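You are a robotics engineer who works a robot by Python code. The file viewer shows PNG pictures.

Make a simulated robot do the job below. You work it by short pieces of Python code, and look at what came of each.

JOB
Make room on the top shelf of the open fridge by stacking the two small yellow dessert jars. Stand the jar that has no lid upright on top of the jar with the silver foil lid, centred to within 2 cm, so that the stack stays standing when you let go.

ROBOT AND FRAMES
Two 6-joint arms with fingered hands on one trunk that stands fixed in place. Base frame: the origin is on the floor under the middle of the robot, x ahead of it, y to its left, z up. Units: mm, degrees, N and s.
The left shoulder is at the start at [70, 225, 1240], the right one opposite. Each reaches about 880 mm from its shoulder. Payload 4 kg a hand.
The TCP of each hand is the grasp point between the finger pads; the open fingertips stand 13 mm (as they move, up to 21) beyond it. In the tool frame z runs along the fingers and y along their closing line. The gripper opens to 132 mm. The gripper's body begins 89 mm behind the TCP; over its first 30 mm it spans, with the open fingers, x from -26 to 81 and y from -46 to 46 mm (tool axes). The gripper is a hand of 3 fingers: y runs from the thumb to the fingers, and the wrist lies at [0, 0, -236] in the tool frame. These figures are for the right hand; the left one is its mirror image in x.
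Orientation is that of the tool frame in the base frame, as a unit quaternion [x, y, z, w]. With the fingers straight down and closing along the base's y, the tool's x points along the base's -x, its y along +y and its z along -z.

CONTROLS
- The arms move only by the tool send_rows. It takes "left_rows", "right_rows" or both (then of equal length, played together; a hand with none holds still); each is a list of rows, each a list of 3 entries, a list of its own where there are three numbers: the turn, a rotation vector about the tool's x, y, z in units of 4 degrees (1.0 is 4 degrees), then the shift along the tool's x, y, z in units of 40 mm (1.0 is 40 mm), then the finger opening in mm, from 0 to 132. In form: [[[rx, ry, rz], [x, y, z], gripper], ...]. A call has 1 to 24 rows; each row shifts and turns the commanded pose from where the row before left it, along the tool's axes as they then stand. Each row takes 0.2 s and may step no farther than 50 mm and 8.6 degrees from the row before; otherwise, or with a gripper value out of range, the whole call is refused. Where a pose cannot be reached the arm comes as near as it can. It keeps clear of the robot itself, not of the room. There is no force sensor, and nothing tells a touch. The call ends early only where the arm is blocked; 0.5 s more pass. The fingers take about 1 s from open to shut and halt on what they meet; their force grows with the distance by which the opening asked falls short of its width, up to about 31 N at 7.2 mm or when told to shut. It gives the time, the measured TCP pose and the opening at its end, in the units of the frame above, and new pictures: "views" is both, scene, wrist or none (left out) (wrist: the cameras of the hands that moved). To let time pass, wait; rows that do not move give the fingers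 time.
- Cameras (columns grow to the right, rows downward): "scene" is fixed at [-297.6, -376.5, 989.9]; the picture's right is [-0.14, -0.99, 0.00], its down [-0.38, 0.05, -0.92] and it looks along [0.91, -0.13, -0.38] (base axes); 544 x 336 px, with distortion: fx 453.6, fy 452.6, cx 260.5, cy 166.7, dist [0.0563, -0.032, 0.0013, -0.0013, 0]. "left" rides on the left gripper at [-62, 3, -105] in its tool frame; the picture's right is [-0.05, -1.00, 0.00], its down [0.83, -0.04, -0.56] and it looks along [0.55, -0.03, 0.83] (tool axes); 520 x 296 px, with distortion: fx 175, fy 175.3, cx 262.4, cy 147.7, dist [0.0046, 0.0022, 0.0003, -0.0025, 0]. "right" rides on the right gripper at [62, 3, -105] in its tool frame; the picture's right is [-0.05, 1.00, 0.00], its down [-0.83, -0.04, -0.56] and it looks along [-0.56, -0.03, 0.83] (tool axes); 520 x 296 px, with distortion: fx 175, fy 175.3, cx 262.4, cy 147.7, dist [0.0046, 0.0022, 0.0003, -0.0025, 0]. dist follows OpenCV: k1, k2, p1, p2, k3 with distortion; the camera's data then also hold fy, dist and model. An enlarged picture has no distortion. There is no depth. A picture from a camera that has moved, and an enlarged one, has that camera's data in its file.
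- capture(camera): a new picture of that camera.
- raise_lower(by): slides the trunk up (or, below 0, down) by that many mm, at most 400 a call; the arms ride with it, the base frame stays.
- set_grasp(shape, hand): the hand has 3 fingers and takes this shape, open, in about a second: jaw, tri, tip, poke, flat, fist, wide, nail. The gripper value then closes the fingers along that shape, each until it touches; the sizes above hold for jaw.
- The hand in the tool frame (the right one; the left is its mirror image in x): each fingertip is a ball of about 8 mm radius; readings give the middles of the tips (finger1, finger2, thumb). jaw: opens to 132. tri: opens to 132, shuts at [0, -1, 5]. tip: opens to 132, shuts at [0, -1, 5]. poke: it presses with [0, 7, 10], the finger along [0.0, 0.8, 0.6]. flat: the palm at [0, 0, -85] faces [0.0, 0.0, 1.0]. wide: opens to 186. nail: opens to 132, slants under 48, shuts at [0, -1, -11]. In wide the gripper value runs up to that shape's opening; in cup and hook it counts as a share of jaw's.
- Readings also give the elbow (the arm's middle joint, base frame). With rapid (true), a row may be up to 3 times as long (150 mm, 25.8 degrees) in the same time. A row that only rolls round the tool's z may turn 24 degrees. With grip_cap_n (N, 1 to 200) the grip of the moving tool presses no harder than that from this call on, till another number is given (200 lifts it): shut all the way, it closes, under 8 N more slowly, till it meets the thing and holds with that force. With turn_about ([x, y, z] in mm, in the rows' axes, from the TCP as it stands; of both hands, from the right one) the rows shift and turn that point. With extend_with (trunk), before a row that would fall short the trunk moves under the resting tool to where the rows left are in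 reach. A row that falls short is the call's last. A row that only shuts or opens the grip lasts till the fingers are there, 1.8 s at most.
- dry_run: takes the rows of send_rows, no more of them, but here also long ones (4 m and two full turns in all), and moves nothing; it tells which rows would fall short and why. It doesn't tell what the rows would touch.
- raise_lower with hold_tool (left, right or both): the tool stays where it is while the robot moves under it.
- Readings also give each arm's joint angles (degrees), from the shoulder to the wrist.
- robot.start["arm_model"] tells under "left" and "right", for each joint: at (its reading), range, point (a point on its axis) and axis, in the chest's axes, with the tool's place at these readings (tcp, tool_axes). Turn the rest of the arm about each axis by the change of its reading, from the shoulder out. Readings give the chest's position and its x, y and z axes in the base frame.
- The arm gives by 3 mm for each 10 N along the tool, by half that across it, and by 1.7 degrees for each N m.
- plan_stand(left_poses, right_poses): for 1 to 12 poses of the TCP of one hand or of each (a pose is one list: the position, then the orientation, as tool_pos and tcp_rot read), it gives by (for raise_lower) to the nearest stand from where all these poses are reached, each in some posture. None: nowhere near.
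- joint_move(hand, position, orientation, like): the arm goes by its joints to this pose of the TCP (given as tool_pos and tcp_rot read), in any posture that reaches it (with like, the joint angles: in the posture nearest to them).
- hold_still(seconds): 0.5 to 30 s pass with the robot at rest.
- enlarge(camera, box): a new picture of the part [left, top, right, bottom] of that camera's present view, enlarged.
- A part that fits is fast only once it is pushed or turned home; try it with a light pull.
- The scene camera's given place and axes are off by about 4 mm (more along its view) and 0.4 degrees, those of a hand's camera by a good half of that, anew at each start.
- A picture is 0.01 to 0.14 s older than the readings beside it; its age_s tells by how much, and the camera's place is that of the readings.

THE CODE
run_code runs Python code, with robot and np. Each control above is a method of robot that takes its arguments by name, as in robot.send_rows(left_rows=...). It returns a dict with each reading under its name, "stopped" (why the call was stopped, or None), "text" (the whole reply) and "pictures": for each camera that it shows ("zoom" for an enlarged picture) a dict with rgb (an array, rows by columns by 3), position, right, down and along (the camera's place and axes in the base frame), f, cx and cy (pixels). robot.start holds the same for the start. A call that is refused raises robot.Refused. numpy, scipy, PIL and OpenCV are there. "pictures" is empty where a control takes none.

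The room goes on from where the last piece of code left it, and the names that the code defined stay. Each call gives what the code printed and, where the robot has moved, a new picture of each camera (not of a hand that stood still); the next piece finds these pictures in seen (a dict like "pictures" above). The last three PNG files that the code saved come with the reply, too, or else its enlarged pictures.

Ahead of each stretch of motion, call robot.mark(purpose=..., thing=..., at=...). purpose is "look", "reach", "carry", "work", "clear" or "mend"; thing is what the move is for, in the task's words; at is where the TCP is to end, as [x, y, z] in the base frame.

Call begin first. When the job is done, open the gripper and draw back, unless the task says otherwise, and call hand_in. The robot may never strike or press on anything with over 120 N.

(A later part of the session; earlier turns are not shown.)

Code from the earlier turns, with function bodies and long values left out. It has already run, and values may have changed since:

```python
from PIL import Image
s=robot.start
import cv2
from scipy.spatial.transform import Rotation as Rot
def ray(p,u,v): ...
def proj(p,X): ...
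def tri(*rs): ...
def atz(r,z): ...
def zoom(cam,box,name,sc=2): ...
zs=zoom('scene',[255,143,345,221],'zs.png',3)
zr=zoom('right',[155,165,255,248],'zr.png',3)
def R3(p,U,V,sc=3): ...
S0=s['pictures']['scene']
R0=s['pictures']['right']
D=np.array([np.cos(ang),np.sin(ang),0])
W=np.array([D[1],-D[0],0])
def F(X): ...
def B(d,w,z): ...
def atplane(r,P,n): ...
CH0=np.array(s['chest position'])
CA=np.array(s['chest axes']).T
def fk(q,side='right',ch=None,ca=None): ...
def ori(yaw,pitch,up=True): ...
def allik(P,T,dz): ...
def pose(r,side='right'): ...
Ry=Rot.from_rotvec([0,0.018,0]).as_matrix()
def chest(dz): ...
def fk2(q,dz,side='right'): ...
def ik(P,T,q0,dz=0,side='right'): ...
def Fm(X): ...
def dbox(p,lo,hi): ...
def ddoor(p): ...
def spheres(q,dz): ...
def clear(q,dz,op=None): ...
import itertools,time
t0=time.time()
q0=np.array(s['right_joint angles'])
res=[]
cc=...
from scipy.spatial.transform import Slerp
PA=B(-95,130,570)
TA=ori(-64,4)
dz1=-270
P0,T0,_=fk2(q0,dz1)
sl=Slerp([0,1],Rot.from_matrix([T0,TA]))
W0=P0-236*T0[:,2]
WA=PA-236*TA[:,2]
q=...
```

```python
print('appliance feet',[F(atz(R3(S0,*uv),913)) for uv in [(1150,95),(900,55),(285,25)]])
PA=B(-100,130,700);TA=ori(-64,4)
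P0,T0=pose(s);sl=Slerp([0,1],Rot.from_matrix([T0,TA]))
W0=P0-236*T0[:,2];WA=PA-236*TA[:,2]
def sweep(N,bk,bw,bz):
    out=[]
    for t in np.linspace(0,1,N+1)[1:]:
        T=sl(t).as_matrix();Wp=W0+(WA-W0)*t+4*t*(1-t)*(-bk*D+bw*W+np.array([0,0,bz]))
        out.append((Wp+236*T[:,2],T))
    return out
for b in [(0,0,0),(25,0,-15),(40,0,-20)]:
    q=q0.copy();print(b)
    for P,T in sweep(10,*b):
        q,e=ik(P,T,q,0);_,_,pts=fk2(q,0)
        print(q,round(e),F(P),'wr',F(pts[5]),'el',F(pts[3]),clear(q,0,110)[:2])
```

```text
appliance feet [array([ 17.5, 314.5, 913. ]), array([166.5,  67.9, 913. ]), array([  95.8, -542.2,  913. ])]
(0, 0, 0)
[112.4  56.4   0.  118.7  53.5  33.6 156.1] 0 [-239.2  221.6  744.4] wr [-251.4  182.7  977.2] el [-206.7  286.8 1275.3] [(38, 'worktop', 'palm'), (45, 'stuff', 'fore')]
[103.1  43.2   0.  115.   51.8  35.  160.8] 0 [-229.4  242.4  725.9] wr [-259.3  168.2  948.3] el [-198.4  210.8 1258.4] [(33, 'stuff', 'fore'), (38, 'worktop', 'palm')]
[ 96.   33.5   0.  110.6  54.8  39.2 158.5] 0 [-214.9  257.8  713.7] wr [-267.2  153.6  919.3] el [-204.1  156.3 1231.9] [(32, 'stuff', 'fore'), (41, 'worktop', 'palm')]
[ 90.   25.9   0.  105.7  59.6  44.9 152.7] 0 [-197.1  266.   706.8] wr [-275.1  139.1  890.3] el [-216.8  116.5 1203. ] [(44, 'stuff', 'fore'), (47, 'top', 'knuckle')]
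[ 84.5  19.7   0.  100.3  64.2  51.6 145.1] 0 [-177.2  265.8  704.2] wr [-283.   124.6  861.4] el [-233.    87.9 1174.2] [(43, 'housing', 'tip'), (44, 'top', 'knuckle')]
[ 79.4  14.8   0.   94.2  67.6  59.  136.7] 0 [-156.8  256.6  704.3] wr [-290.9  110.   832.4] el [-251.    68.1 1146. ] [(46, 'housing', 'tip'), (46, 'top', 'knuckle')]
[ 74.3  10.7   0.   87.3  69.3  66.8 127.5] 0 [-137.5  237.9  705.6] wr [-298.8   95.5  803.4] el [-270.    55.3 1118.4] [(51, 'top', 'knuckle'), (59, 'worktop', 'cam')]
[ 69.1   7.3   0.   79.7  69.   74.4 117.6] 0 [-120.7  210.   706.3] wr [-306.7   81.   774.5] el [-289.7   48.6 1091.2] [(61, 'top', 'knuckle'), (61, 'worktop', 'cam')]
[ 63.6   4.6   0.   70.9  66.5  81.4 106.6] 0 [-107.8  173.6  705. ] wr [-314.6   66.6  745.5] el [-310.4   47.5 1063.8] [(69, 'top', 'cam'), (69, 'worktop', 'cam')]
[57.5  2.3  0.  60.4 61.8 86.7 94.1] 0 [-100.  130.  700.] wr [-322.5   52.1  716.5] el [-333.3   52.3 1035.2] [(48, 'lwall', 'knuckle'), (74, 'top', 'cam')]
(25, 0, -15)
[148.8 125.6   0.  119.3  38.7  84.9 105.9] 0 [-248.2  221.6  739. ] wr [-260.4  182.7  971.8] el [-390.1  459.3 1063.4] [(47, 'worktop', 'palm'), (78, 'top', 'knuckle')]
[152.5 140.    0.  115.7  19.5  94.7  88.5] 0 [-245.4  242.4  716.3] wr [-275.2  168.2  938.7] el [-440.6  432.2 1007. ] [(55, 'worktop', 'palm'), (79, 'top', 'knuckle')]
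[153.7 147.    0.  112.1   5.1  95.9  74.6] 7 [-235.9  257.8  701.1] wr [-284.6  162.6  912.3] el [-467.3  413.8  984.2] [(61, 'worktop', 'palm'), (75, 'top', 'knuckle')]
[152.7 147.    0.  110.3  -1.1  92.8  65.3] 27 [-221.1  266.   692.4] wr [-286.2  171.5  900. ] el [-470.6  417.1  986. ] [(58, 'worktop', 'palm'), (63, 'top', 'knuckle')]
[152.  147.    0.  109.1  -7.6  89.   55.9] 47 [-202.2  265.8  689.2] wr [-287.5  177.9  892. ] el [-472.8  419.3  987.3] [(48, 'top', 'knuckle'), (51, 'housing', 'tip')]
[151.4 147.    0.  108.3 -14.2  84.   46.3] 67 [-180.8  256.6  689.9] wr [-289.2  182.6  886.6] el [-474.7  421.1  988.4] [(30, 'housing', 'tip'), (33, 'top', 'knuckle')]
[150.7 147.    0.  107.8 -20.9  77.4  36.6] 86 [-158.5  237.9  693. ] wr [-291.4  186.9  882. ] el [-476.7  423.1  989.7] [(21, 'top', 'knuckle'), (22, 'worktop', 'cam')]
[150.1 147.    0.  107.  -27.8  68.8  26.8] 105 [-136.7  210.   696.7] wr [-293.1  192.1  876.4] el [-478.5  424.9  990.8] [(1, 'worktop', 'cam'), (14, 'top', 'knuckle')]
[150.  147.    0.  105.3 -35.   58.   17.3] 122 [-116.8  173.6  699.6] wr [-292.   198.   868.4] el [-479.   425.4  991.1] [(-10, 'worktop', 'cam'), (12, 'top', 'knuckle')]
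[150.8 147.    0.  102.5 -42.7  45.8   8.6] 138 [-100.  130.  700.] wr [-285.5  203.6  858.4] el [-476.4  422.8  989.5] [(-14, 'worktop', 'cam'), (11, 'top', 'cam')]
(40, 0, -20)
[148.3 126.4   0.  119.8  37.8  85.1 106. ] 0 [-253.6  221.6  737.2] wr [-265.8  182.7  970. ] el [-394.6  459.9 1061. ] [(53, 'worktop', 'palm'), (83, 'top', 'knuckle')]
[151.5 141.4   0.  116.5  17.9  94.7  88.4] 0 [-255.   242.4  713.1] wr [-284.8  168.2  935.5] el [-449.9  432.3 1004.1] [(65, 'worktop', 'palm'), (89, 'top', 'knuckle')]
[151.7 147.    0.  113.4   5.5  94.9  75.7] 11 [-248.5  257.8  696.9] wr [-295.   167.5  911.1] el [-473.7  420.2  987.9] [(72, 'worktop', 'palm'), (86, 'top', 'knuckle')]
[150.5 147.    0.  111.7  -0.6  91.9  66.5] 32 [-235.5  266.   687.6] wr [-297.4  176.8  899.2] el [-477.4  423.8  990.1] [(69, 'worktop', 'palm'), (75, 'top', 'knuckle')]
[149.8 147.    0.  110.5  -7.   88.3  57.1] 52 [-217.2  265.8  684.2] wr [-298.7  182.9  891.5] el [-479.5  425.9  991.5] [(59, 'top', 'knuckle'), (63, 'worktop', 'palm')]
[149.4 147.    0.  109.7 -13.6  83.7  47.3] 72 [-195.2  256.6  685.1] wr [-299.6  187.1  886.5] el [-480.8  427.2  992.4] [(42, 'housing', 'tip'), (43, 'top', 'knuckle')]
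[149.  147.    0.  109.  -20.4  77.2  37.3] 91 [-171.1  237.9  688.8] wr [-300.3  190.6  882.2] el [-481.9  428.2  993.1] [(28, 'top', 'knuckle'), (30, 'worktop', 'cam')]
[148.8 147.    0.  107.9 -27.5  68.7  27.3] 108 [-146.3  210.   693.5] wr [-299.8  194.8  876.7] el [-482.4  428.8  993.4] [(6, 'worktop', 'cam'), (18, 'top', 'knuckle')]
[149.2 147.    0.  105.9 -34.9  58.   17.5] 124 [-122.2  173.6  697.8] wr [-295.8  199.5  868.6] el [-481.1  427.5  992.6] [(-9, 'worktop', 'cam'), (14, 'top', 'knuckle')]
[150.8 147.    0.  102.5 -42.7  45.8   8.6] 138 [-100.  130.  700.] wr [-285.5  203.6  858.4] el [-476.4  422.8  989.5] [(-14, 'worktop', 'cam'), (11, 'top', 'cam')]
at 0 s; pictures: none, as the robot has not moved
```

```python
def mkrows(P,T,way,g):
    rows=[]
    if np.isscalar(g): g=[g]*len(way)
    for (Pn,Tn),gi in zip(way,g):
        rv=np.degrees(Rot.from_matrix(T.T@Tn).as_rotvec());sh=T.T@(Pn-P)
        assert np.linalg.norm(rv)<8.55 and np.linalg.norm(sh)<49.5,(rv,sh)
        rows.append([(rv/4).tolist(),(sh/40).tolist(),float(gi)]);P,T=Pn,Tn
    return rows
def ease(N,a=3,b=3):
    v=np.array([min(1,(i+.6)/a,(N-1-i+.6)/b) for i in range(N)]);return np.cumsum(v)/v.sum()
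way=[]
for t in ease(24,6,3):
    T=sl(t).as_matrix();Wp=W0+(WA-W0)*t+4*t*(1-t)*(-6*D+np.array([0,0,-8]))
    way.append((Wp+236*T[:,2],T))
rowsA=mkrows(P0,T0,way,np.linspace(132,100,24))
q=np.array([130,85,0,122,60,50,135.])
for P,T in way:
    q,e=ik(P,T,q,0);print(q,round(e),clear(q,0,110)[:2])
r=robot.dry_run(right_rows=rowsA);print(r['text'])
```

```text
[128.3  80.8   0.  121.8  60.4  43.8 138.9] 0 [(38, 'worktop', 'palm'), (75, 'top', 'knuckle')]
[124.2  74.4   0.  121.4  59.3  39.5 143.5] 0 [(38, 'worktop', 'palm'), (70, 'stuff', 'fore')]
[119.7  67.6   0.  120.7  57.1  36.  148.8] 0 [(39, 'worktop', 'palm'), (59, 'stuff', 'fore')]
[115.   60.7   0.  119.7  54.4  33.8 154.3] 0 [(40, 'worktop', 'palm'), (50, 'stuff', 'fore')]
[110.2  53.8   0.  118.3  51.8  32.8 159.1] 0 [(41, 'stuff', 'fore'), (41, 'worktop', 'palm')]
[105.4  47.    0.  116.5  50.3  33.2 162.4] 0 [(35, 'stuff', 'fore'), (41, 'worktop', 'palm')]
[101.1  40.9   0.  114.3  50.6  34.6 163.4] 0 [(33, 'stuff', 'fore'), (43, 'worktop', 'palm')]
[ 97.2  35.7   0.  112.1  52.2  36.7 162.5] 0 [(31, 'stuff', 'fore'), (46, 'worktop', 'palm')]
[ 93.8  31.2   0.  109.7  54.5  39.1 160.3] 0 [(34, 'stuff', 'fore'), (49, 'worktop', 'palm')]
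[ 90.6  27.3   0.  107.1  57.3  42.  157.3] 0 [(41, 'stuff', 'fore'), (54, 'worktop', 'palm')]
[ 87.7  23.8   0.  104.4  60.1  45.1 153.6] 0 [(49, 'stuff', 'fore'), (56, 'top', 'knuckle')]
[ 84.9  20.7   0.  101.6  62.8  48.5 149.5] 0 [(55, 'housing', 'tip'), (55, 'top', 'knuckle')]
[ 82.2  17.9   0.   98.6  65.1  52.1 145.2] 0 [(50, 'housing', 'tip'), (54, 'top', 'knuckle')]
[ 79.7  15.4   0.   95.5  67.1  55.9 140.7] 0 [(50, 'housing', 'tip'), (54, 'top', 'knuckle')]
[ 77.2  13.2   0.   92.2  68.6  59.9 136. ] 0 [(54, 'housing', 'tip'), (55, 'top', 'knuckle')]
[ 74.7  11.2   0.   88.8  69.6  63.9 131.2] 0 [(57, 'top', 'knuckle'), (64, 'housing', 'tip')]
[ 72.2   9.4   0.   85.2  70.   67.9 126.3] 0 [(60, 'top', 'knuckle'), (67, 'worktop', 'cam')]
[ 69.8   7.8   0.   81.4  69.9  71.9 121.2] 0 [(64, 'top', 'knuckle'), (67, 'worktop', 'cam')]
[ 67.3   6.4   0.   77.3  69.2  75.7 115.8] 0 [(68, 'top', 'knuckle'), (68, 'worktop', 'cam')]
[ 64.7   5.1   0.   73.1  67.9  79.3 110.2] 0 [(70, 'worktop', 'cam'), (72, 'top', 'cam')]
[ 62.    3.9   0.   68.5  66.   82.5 104.3] 0 [(72, 'top', 'cam'), (74, 'worktop', 'cam')]
[59.6  3.   0.  64.3 63.9 85.  98.9] 0 [(64, 'lwall', 'knuckle'), (73, 'top', 'cam')]
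[58.1  2.5  0.  61.5 62.4 86.3 95.4] 0 [(52, 'lwall', 'knuckle'), (74, 'top', 'cam')]
[57.5  2.3  0.  60.4 61.8 86.7 94.1] 0 [(48, 'lwall', 'knuckle'), (74, 'top', 'cam')]
every row is in reach
right fingertips at the last pose, as now bent (base frame): [[390.0, -495.0, 714.0], [390.0, -494.0, 690.0], [523.0, -429.0, 705.0]]
at 0 s; pictures: scene
```

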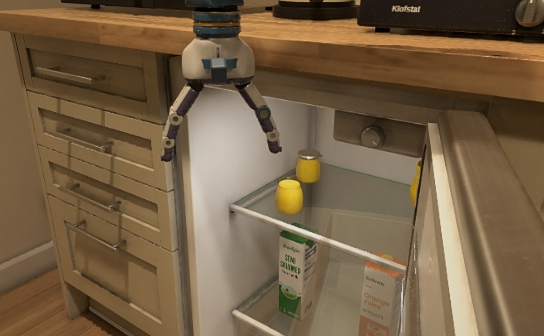

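```python
robot.mark(purpose='reach',thing='the jar that has no lid',at=PA.tolist())
r=robot.send_rows(right_rows=rowsA,views='both');print(r['text'])
rA=r;P,T=pose(r);print(P-PA,np.degrees(Rot.from_matrix(TA.T@T).as_rotvec()))
```

```text
t: 5.3
left_tool_pos: [545.2, 224.5, 769.2]
left_tcp_rot: [0.0, 1.0, -0.001, -0.001]
left_opening: 132.0
left_shape: jaw
left_fingertips: [[-11.4, 74.1, 4.9], [12.0, 74.8, 5.4], [0.6, -75.3, 4.6]]
left_joint angles: [106.6, 0.0, 0.0, 86.0, 0.2, -19.6, 89.8]
left_elbow: [388.6, 223.9, 1302.3]
right_tool_pos: [455.7, -456.9, 702.6]
right_tcp_rot: [0.616, -0.393, 0.583, 0.355]
right_opening: 100.3
right_shape: jaw
right_fingertips: [[12.1, 57.8, 5.2], [-11.8, 58.6, 5.4], [0.1, -59.0, 4.1]]
right_joint angles: [58.1, 2.3, 0.0, 61.6, 61.8, 87.2, 95.7]
right_elbow: [326.2, -238.0, 1041.2]
right joints allow a turn about the tool's z of: [80.0, -260.0]
trunk travel left (down, up): [-773.0, 67.0]
chest position: [24.3, -0.9, 1238.8]
chest axes: [[0.9998, 0.0004, -0.0192], [-0.0004, 1.0, 0.0001], [0.0192, -0.0001, 0.9998]]
[-0.8  1.2  2.6] [0.1 0.1 1.2]
at 5 s; pictures: scene, right
```

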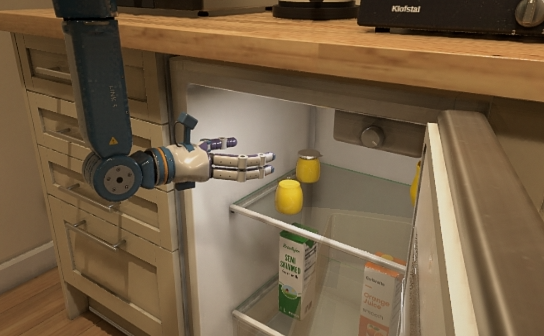

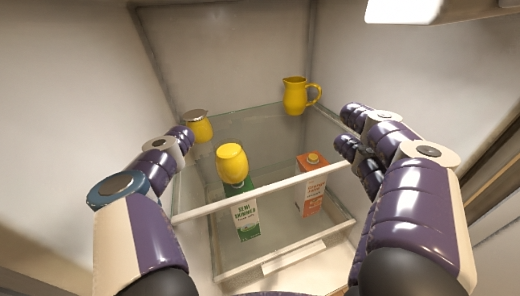

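```python
RA=robot.capture(camera='right')['pictures']['right']
zA=zoom('right',[170,102,270,192],'zA.png',3)
zA2=zoom('right',[110,0,430,230],'zA2.png',3)
Image.fromarray(seen['scene']['rgb']).resize((1632,1008),Image.LANCZOS).save('scene.png')
```

```text
at 5 s; pictures: zA.png, zA2.png, scene.png
```

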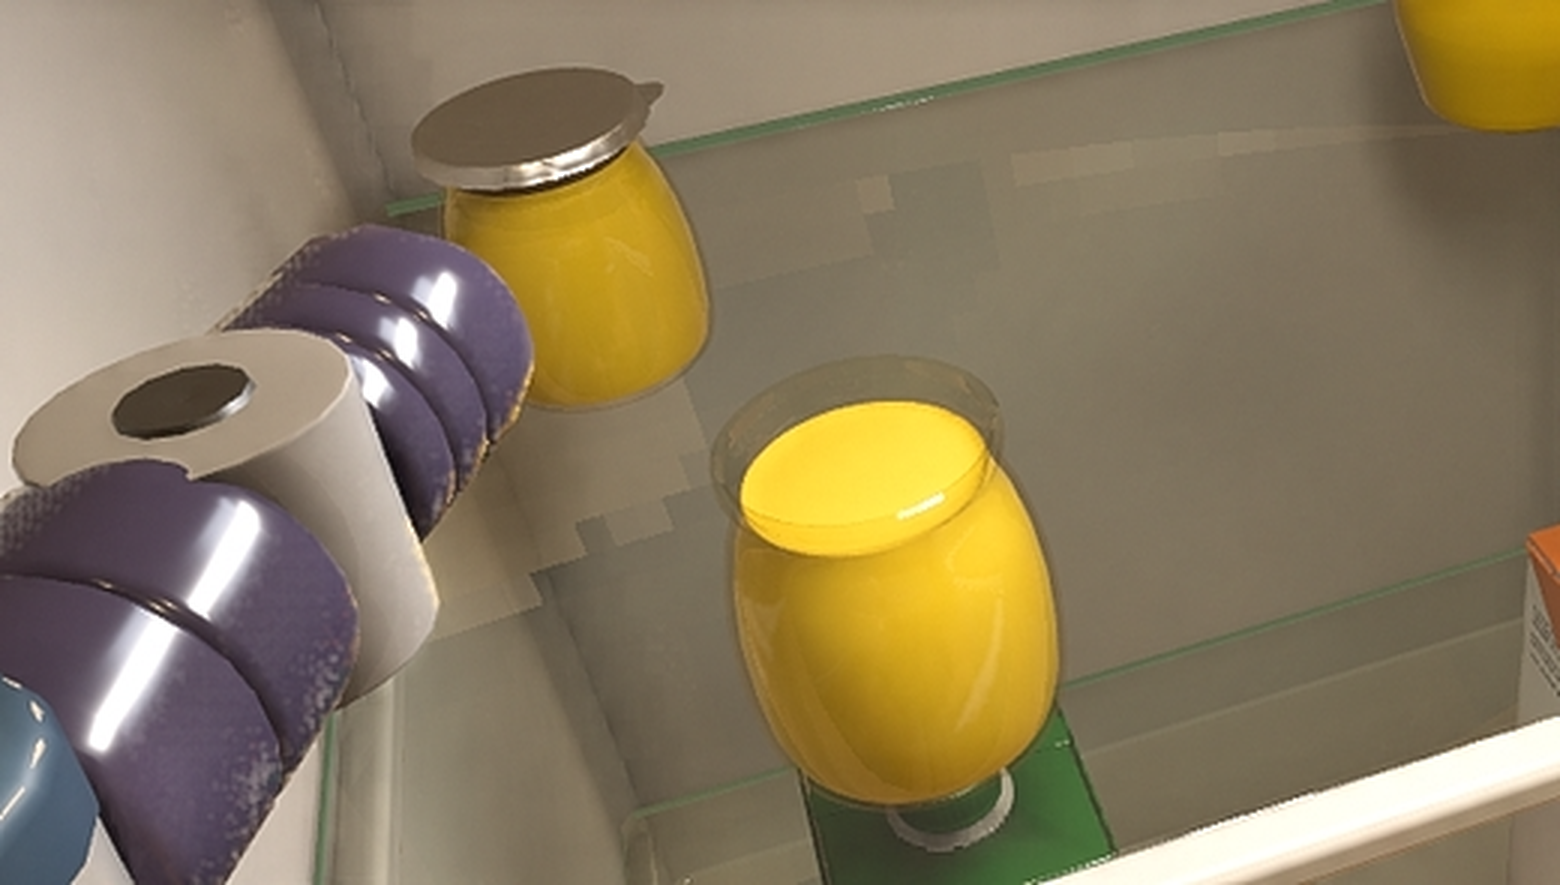

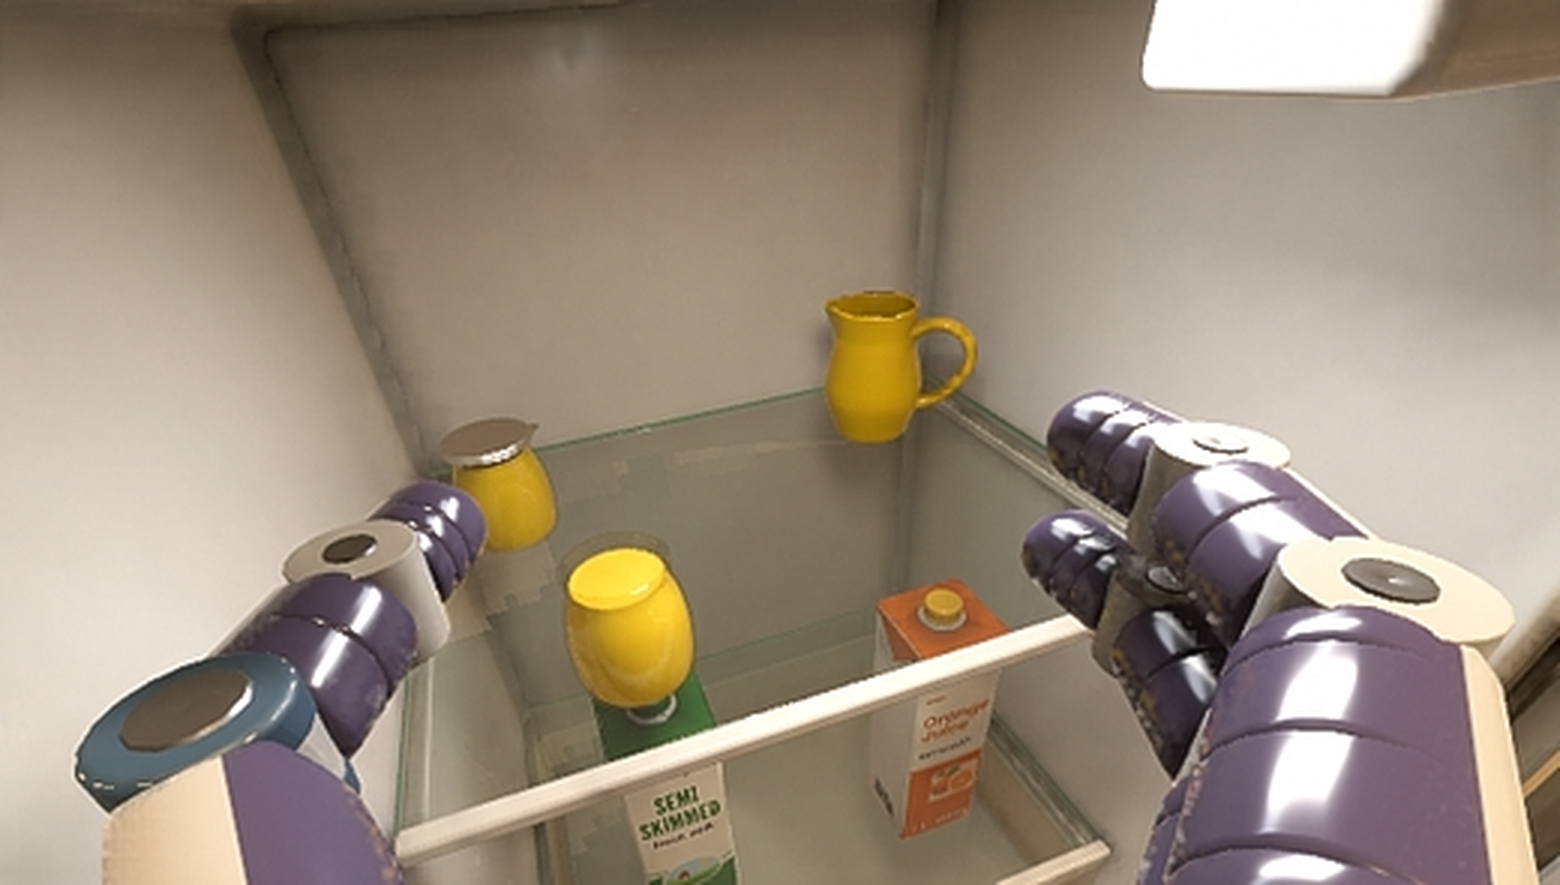

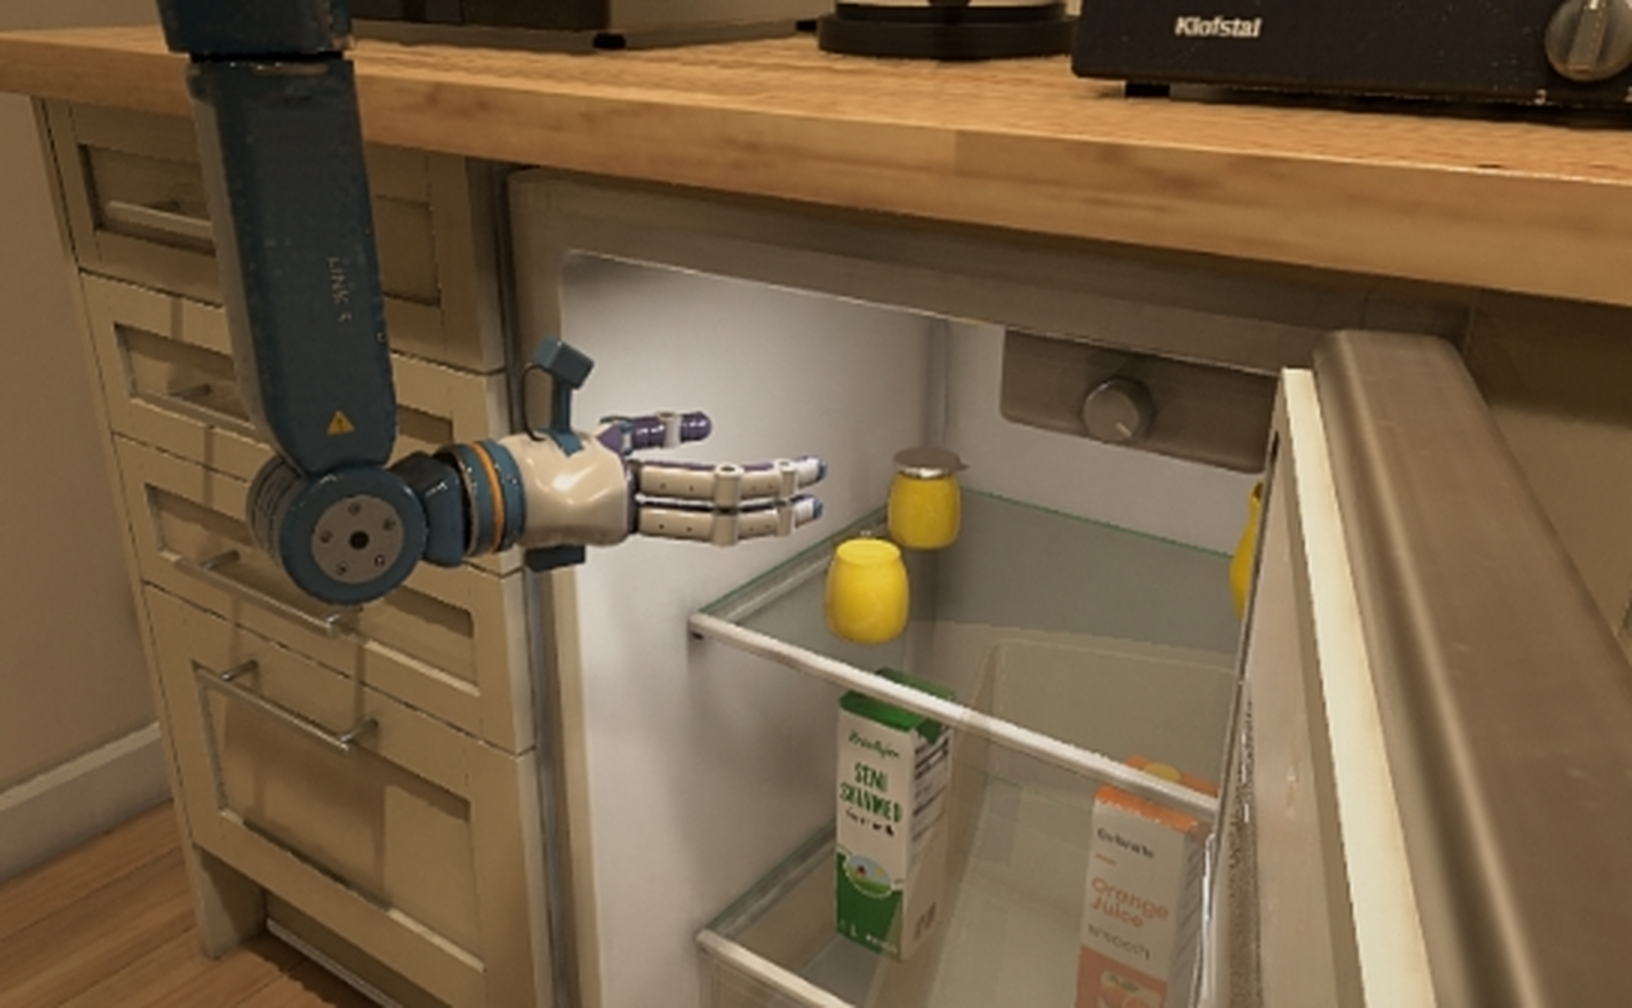

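```python
def show(n,*rs):
    X,e=tri(*rs);print(n,X,F(X),np.array(e));return X
show('lid',R3(zs,929,126),R3(zr,628,756),R3(zA,526,118))
show('lid s+A',R3(zs,929,126),R3(zA,526,118))
show('lid r+A',R3(zr,628,756),R3(zA,526,118))
show('tab s+A',R3(zs,1112,164),R3(zA,663,86))
show('custard',R3(zs,680,524),R3(zr,787,345),R3(zA,865,479))
show('custard s+A',R3(zs,680,524),R3(zA,865,479))
show('custard r+A',R3(zr,787,345),R3(zA,865,479))
show('rim',R3(zs,682,475),R3(zr,778,372),R3(zA,855,438))
show('FL',R3(S0,693,622),R3(R0,774,561),R3(zA2,397,852))
show('BL',R3(zA,388,208),R3(R0,572,725))
print('side',[F(atz(R3(zA,*uv),510)) for uv in [(388,208),(335,715),(320,880),(660,153),(1370,3)]])
print('side scene',[F(atz(R3(zs,*uv),510)) for uv in [(0,757),(755,327),(1075,250),(1630,393)]])
zh=zoom('scene',[75,105,285,215],'zh.png',3)
```

```text
lid [ 745.7 -645.3  582.7] [237.3  59.7 582.7] [4.1 5.  1. ]
lid s+A [ 748.9 -649.3  582.4] [242.4  60.2 582.4] [1.3 1.3]
lid r+A [ 727.5 -631.9  591.9] [214.9  62.9 591.9] [0.9 0.9]
tab s+A [ 732.6 -682.2  578.5] [253.9  95.1 578.5] [1.5 1.5]
custard [ 587.1 -563.6  573.5] [ 67.  113.1 573.5] [3.8 2.9 1.1]
custard s+A [ 588.4 -565.7  573.2] [ 69.4 113.7 573.2] [2.3 2.3]
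custard r+A [ 582.8 -558.9  576.4] [ 60.8 112.8 576.4] [0.3 0.3]
rim [ 586.9 -563.6  582.6] [ 66.9 113.2 582.6] [4.  3.5 0.5]
FL [ 629.1 -436.   505.2] [  7.1  -7.1 505.2] [4.3 3.3 2. ]
BL [ 927.9 -723.5  488.1] [421.8 -12.9 488.1] [6.9 6.9]
side [array([359.5,  -0.1, 510. ]), array([117. ,  -6.6, 510. ]), array([ 69.2,  -7.5, 510. ]), array([356.5,  87.3, 510. ]), array([352.9, 345.7, 510. ])]
side scene [array([ 31.6,  -6. , 510. ]), array([285.1,  -5. , 510. ]), array([364.7,  28.1, 510. ]), array([363.7, 161. , 510. ])]
at 5 s; pictures: zh.png
```

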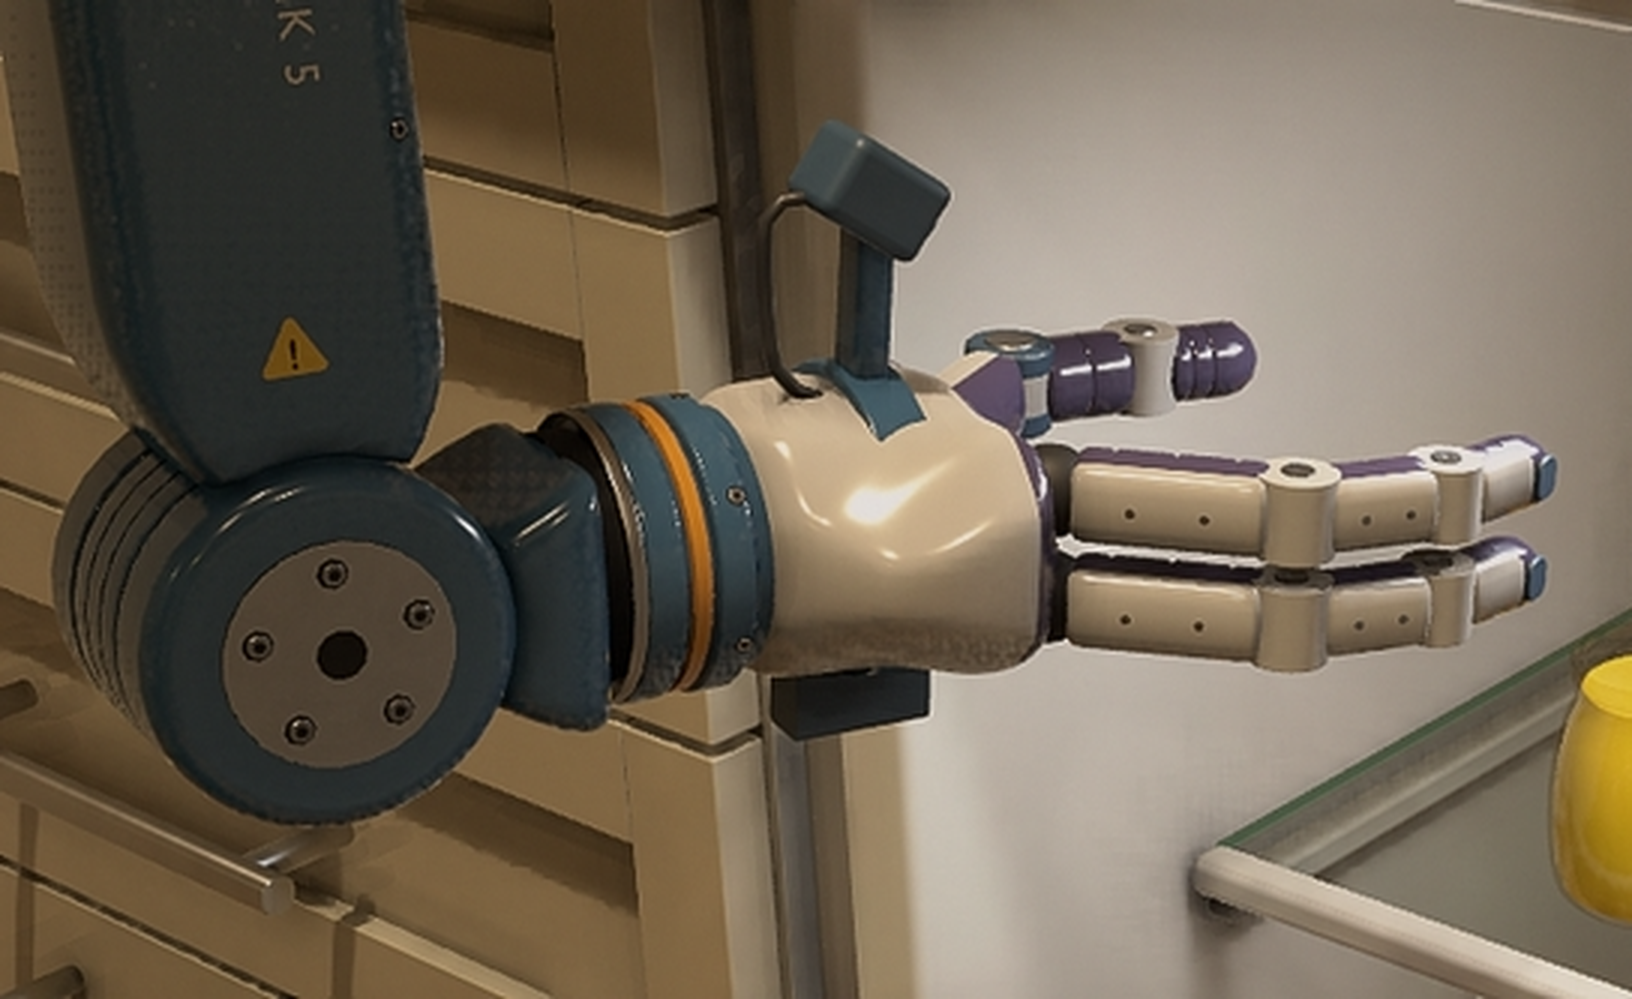

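```python
P,T=pose(rA);qA=np.array(rA['right_joint angles'])
print(fk2(qA,0)[0],P)
for label,zoff,dzs in (('hold first',0,(0,-100,-200,-300,-400,-480,-535)),('ride first',-135,(-135,-250,-350,-450,-550,-670))):
    q=qA.copy();print(label)
    for dz in dzs:
        q,e=ik(P+[0,0,zoff],T,q,dz);print(dz,q,round(e),clear(q,dz,100)[:3])
print('left hand at -670',fk2(rA['left_joint angles'],-670,'left')[0])
Lc=robot.capture(camera='left')['pictures']['left']
im=cv2.resize(Lc['rgb'],None,fx=3,fy=3,interpolation=cv2.INTER_CUBIC)
for z in (0,90,300):
    pts=[[546+a,225+b,z] for a,b in ((-40,-90),(90,-90),(90,90),(-40,90))]
    cv2.polylines(im,[np.round(proj(Lc,pts)*3+1).astype(np.int32)],True,(0,255,0),1)
Image.fromarray(im).save('left.png')
```

```text
[ 455.5 -457.7  703.4] [ 455.7 -456.9  702.6]
hold first
0 [58.   2.2  0.  61.5 61.7 87.1 95.7] 0 [(51, 'lwall', 'knuckle'), (75, 'top', 'cam'), (81, 'worktop', 'cam')]
-100 [ 77.6   3.2   0.   90.2  60.5  92.2 103.4] 0 [(51, 'lwall', 'knuckle'), (75, 'top', 'cam'), (78, 'worktop', 'fore')]
-200 [ 95.2   4.7   0.  110.5  59.4  94.8 105.1] 0 [(51, 'lwall', 'knuckle'), (66, 'worktop', 'fore'), (75, 'top', 'cam')]
-300 [113.7   7.    0.  126.   57.9  95.6 101.1] 0 [(51, 'lwall', 'knuckle'), (69, 'worktop', 'fore'), (75, 'top', 'cam')]
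-400 [134.5  10.    0.  136.6  56.8  93.8  90.4] 0 [(51, 'lwall', 'knuckle'), (75, 'top', 'cam'), (81, 'worktop', 'cam')]
-480 [152.4  11.9   0.  140.9  57.8  89.6  77.2] 0 [(51, 'lwall', 'knuckle'), (75, 'top', 'cam'), (81, 'worktop', 'cam')]
-535 [164.3  12.    0.  141.1  60.1  85.2  66.7] 0 [(51, 'lwall', 'knuckle'), (75, 'top', 'cam'), (81, 'worktop', 'cam')]
ride first
-135 [58.   2.2  0.  61.  61.7 86.9 95.4] 0 [(51, 'lwall', 'knuckle'), (80, 'shelf', 'tip'), (96, 'cab', 'knuckle')]
-250 [ 80.3   3.4   0.   93.3  60.4  92.5 103.7] 0 [(51, 'lwall', 'knuckle'), (60, 'worktop', 'fore'), (69, 'cab', 'fore')]
-350 [ 97.9   4.9   0.  112.8  59.2  94.8 104.5] 0 [(47, 'worktop', 'fore'), (51, 'lwall', 'knuckle'), (57, 'cab', 'fore')]
-450 [116.7   7.3   0.  127.5  57.7  95.2  99.6] 0 [(51, 'lwall', 'knuckle'), (53, 'worktop', 'fore'), (77, 'cab', 'fore')]
-550 [137.8  10.3   0.  137.3  56.9  92.9  87.9] 0 [(51, 'lwall', 'knuckle'), (80, 'shelf', 'tip'), (85, 'worktop', 'fore')]
-670 [164.   11.8   0.  140.7  60.2  84.9  66.6] 0 [(51, 'lwall', 'knuckle'), (80, 'shelf', 'tip'), (96, 'cab', 'knuckle')]
left hand at -670 [534.1 224.3 100.6]
at 5 s; pictures: left.png
```

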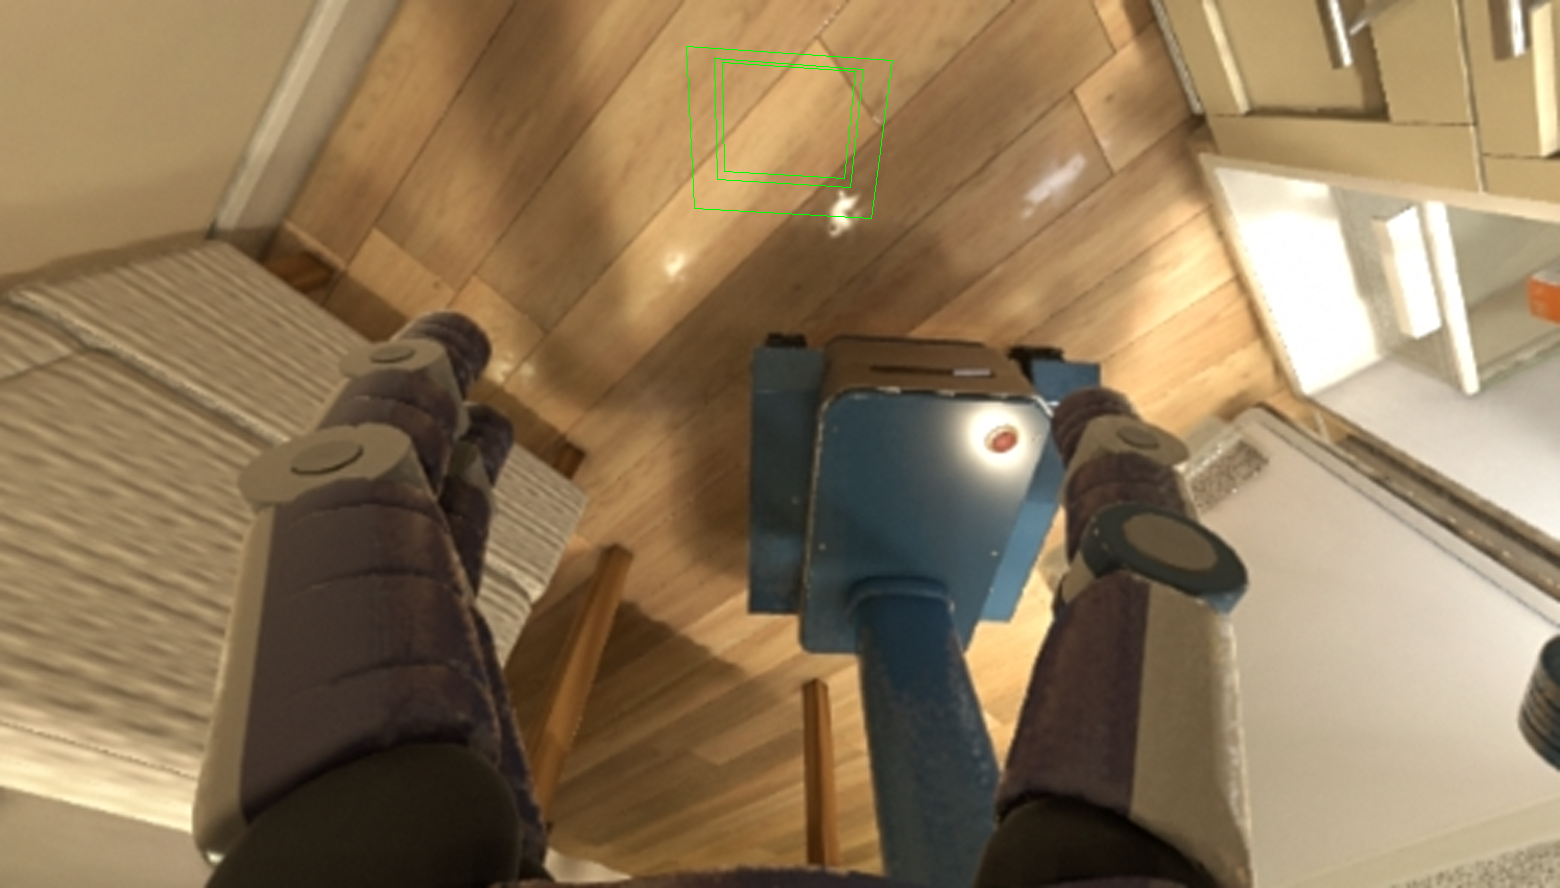

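```python
robot.mark(purpose='reach',thing='the jar that has no lid',at=(P+[0,0,-135]).tolist())
r=robot.raise_lower(by=-400,hold_tool='both');print(r['text'])
```

```text
t: 11.7
left_tool_pos: [545.4, 224.0, 769.6]
left_tcp_rot: [0.0, 1.0, -0.001, -0.001]
left_opening: 132.0
left_shape: jaw
left_fingertips: [[-11.4, 74.1, 4.9], [12.0, 74.8, 5.4], [0.6, -75.3, 4.6]]
left_joint angles: [156.2, -0.1, 0.0, 91.5, 0.2, -63.6, 89.9]
left_elbow: [228.7, 220.4, 1127.3]
right_tool_pos: [455.5, -456.4, 705.0]
right_tcp_rot: [0.616, -0.395, 0.582, 0.356]
right_opening: 100.3
right_shape: jaw
right_fingertips: [[12.1, 57.8, 5.2], [-11.8, 58.6, 5.4], [0.1, -59.0, 4.1]]
right_joint angles: [134.3, 10.0, 0.0, 136.5, 57.0, 93.7, 90.6]
right_elbow: [322.1, -281.5, 1044.3]
trunk travel left (down, up): [-373.0, 467.0]
chest position: [15.5, -2.1, 841.7]
chest axes: [[0.9998, 0.0003, -0.019], [-0.0003, 1.0, 0.0], [0.019, 0.0, 0.9998]]
at 12 s; pictures: scene
```

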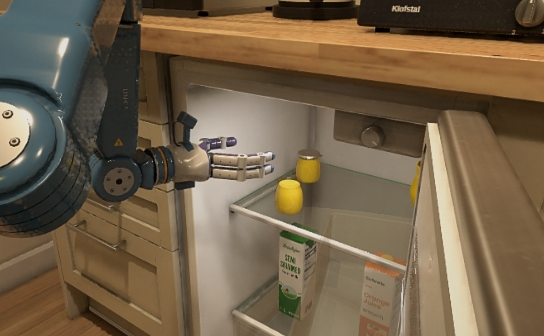

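```python
def chest(dz):
    c=CH0+np.array([0.022*dz,0.003*dz,dz*0.9925]); return c+np.array([0.018*c[2],0,0]),Ry@CA
print(fk2(r['right_joint angles'],-400)[0],r['right_tool_pos'])
r=robot.raise_lower(by=-135,hold_tool='right');print(r['stopped'],r['right_tool_pos'],r['right_joint angles'])
if r['stopped'] is None:
    r=robot.raise_lower(by=-135)
print(r['text']);rB=r
print(fk2(r['right_joint angles'],-670)[0],r['right_tool_pos'])
```

```text
[ 446.6 -458.4  704.1] [455.5, -456.4, 705.0]
None [455.9, -456.5, 704.6] [164.2, 12.0, 0.0, 141.0, 60.2, 85.2, 66.7]
t: 16.4
left_tool_pos: [545.9, 224.5, 500.4]
left_tcp_rot: [0.0, 1.0, -0.001, -0.001]
left_opening: 132.0
left_shape: jaw
left_fingertips: [[-11.4, 74.1, 4.9], [12.0, 74.8, 5.4], [0.6, -75.3, 4.6]]
left_joint angles: [155.6, 0.0, 0.0, 90.0, 0.0, -64.6, 90.0]
left_elbow: [232.9, 227.4, 850.4]
right_tool_pos: [455.0, -456.9, 568.2]
right_tcp_rot: [0.616, -0.394, 0.582, 0.355]
right_opening: 100.3
right_shape: jaw
right_fingertips: [[12.1, 57.8, 5.2], [-11.8, 58.6, 5.4], [0.1, -59.0, 4.1]]
right_joint angles: [164.3, 11.9, 0.0, 140.5, 60.3, 84.8, 66.2]
right_elbow: [184.9, -290.4, 865.4]
trunk travel left (down, up): [-103.0, 737.0]
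chest position: [10.1, 0.0, 569.0]
chest axes: [[0.9998, 0.0002, -0.0191], [-0.0002, 1.0, 0.0], [0.0191, 0.0, 0.9998]]
[ 441.4 -459.4  574.2] [455.0, -456.9, 568.2]
at 16 s; pictures: scene, right, left
```

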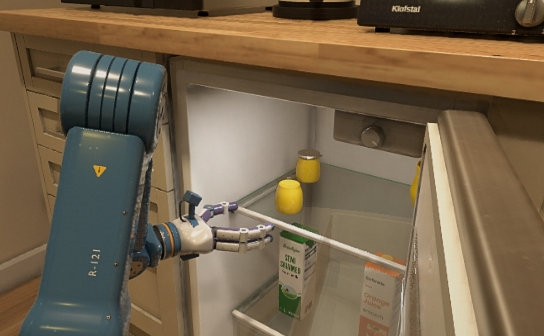

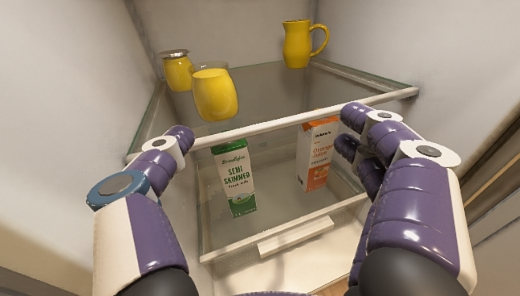

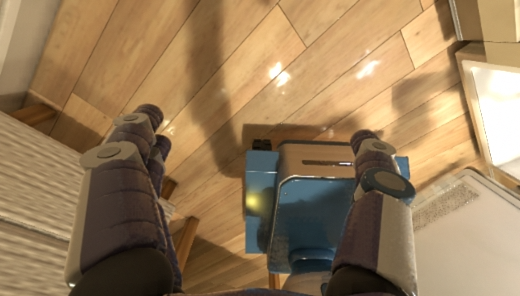

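```python
zB=zoom('right',[150,42,255,128],'zB.png',3)
zB2=zoom('right',[100,10,440,200],'zB2.png',3)
zsB=zoom('scene',[170,180,300,265],'zsB.png',3)
```

```text
at 16 s; pictures: zB.png, zB2.png, zsB.png
```

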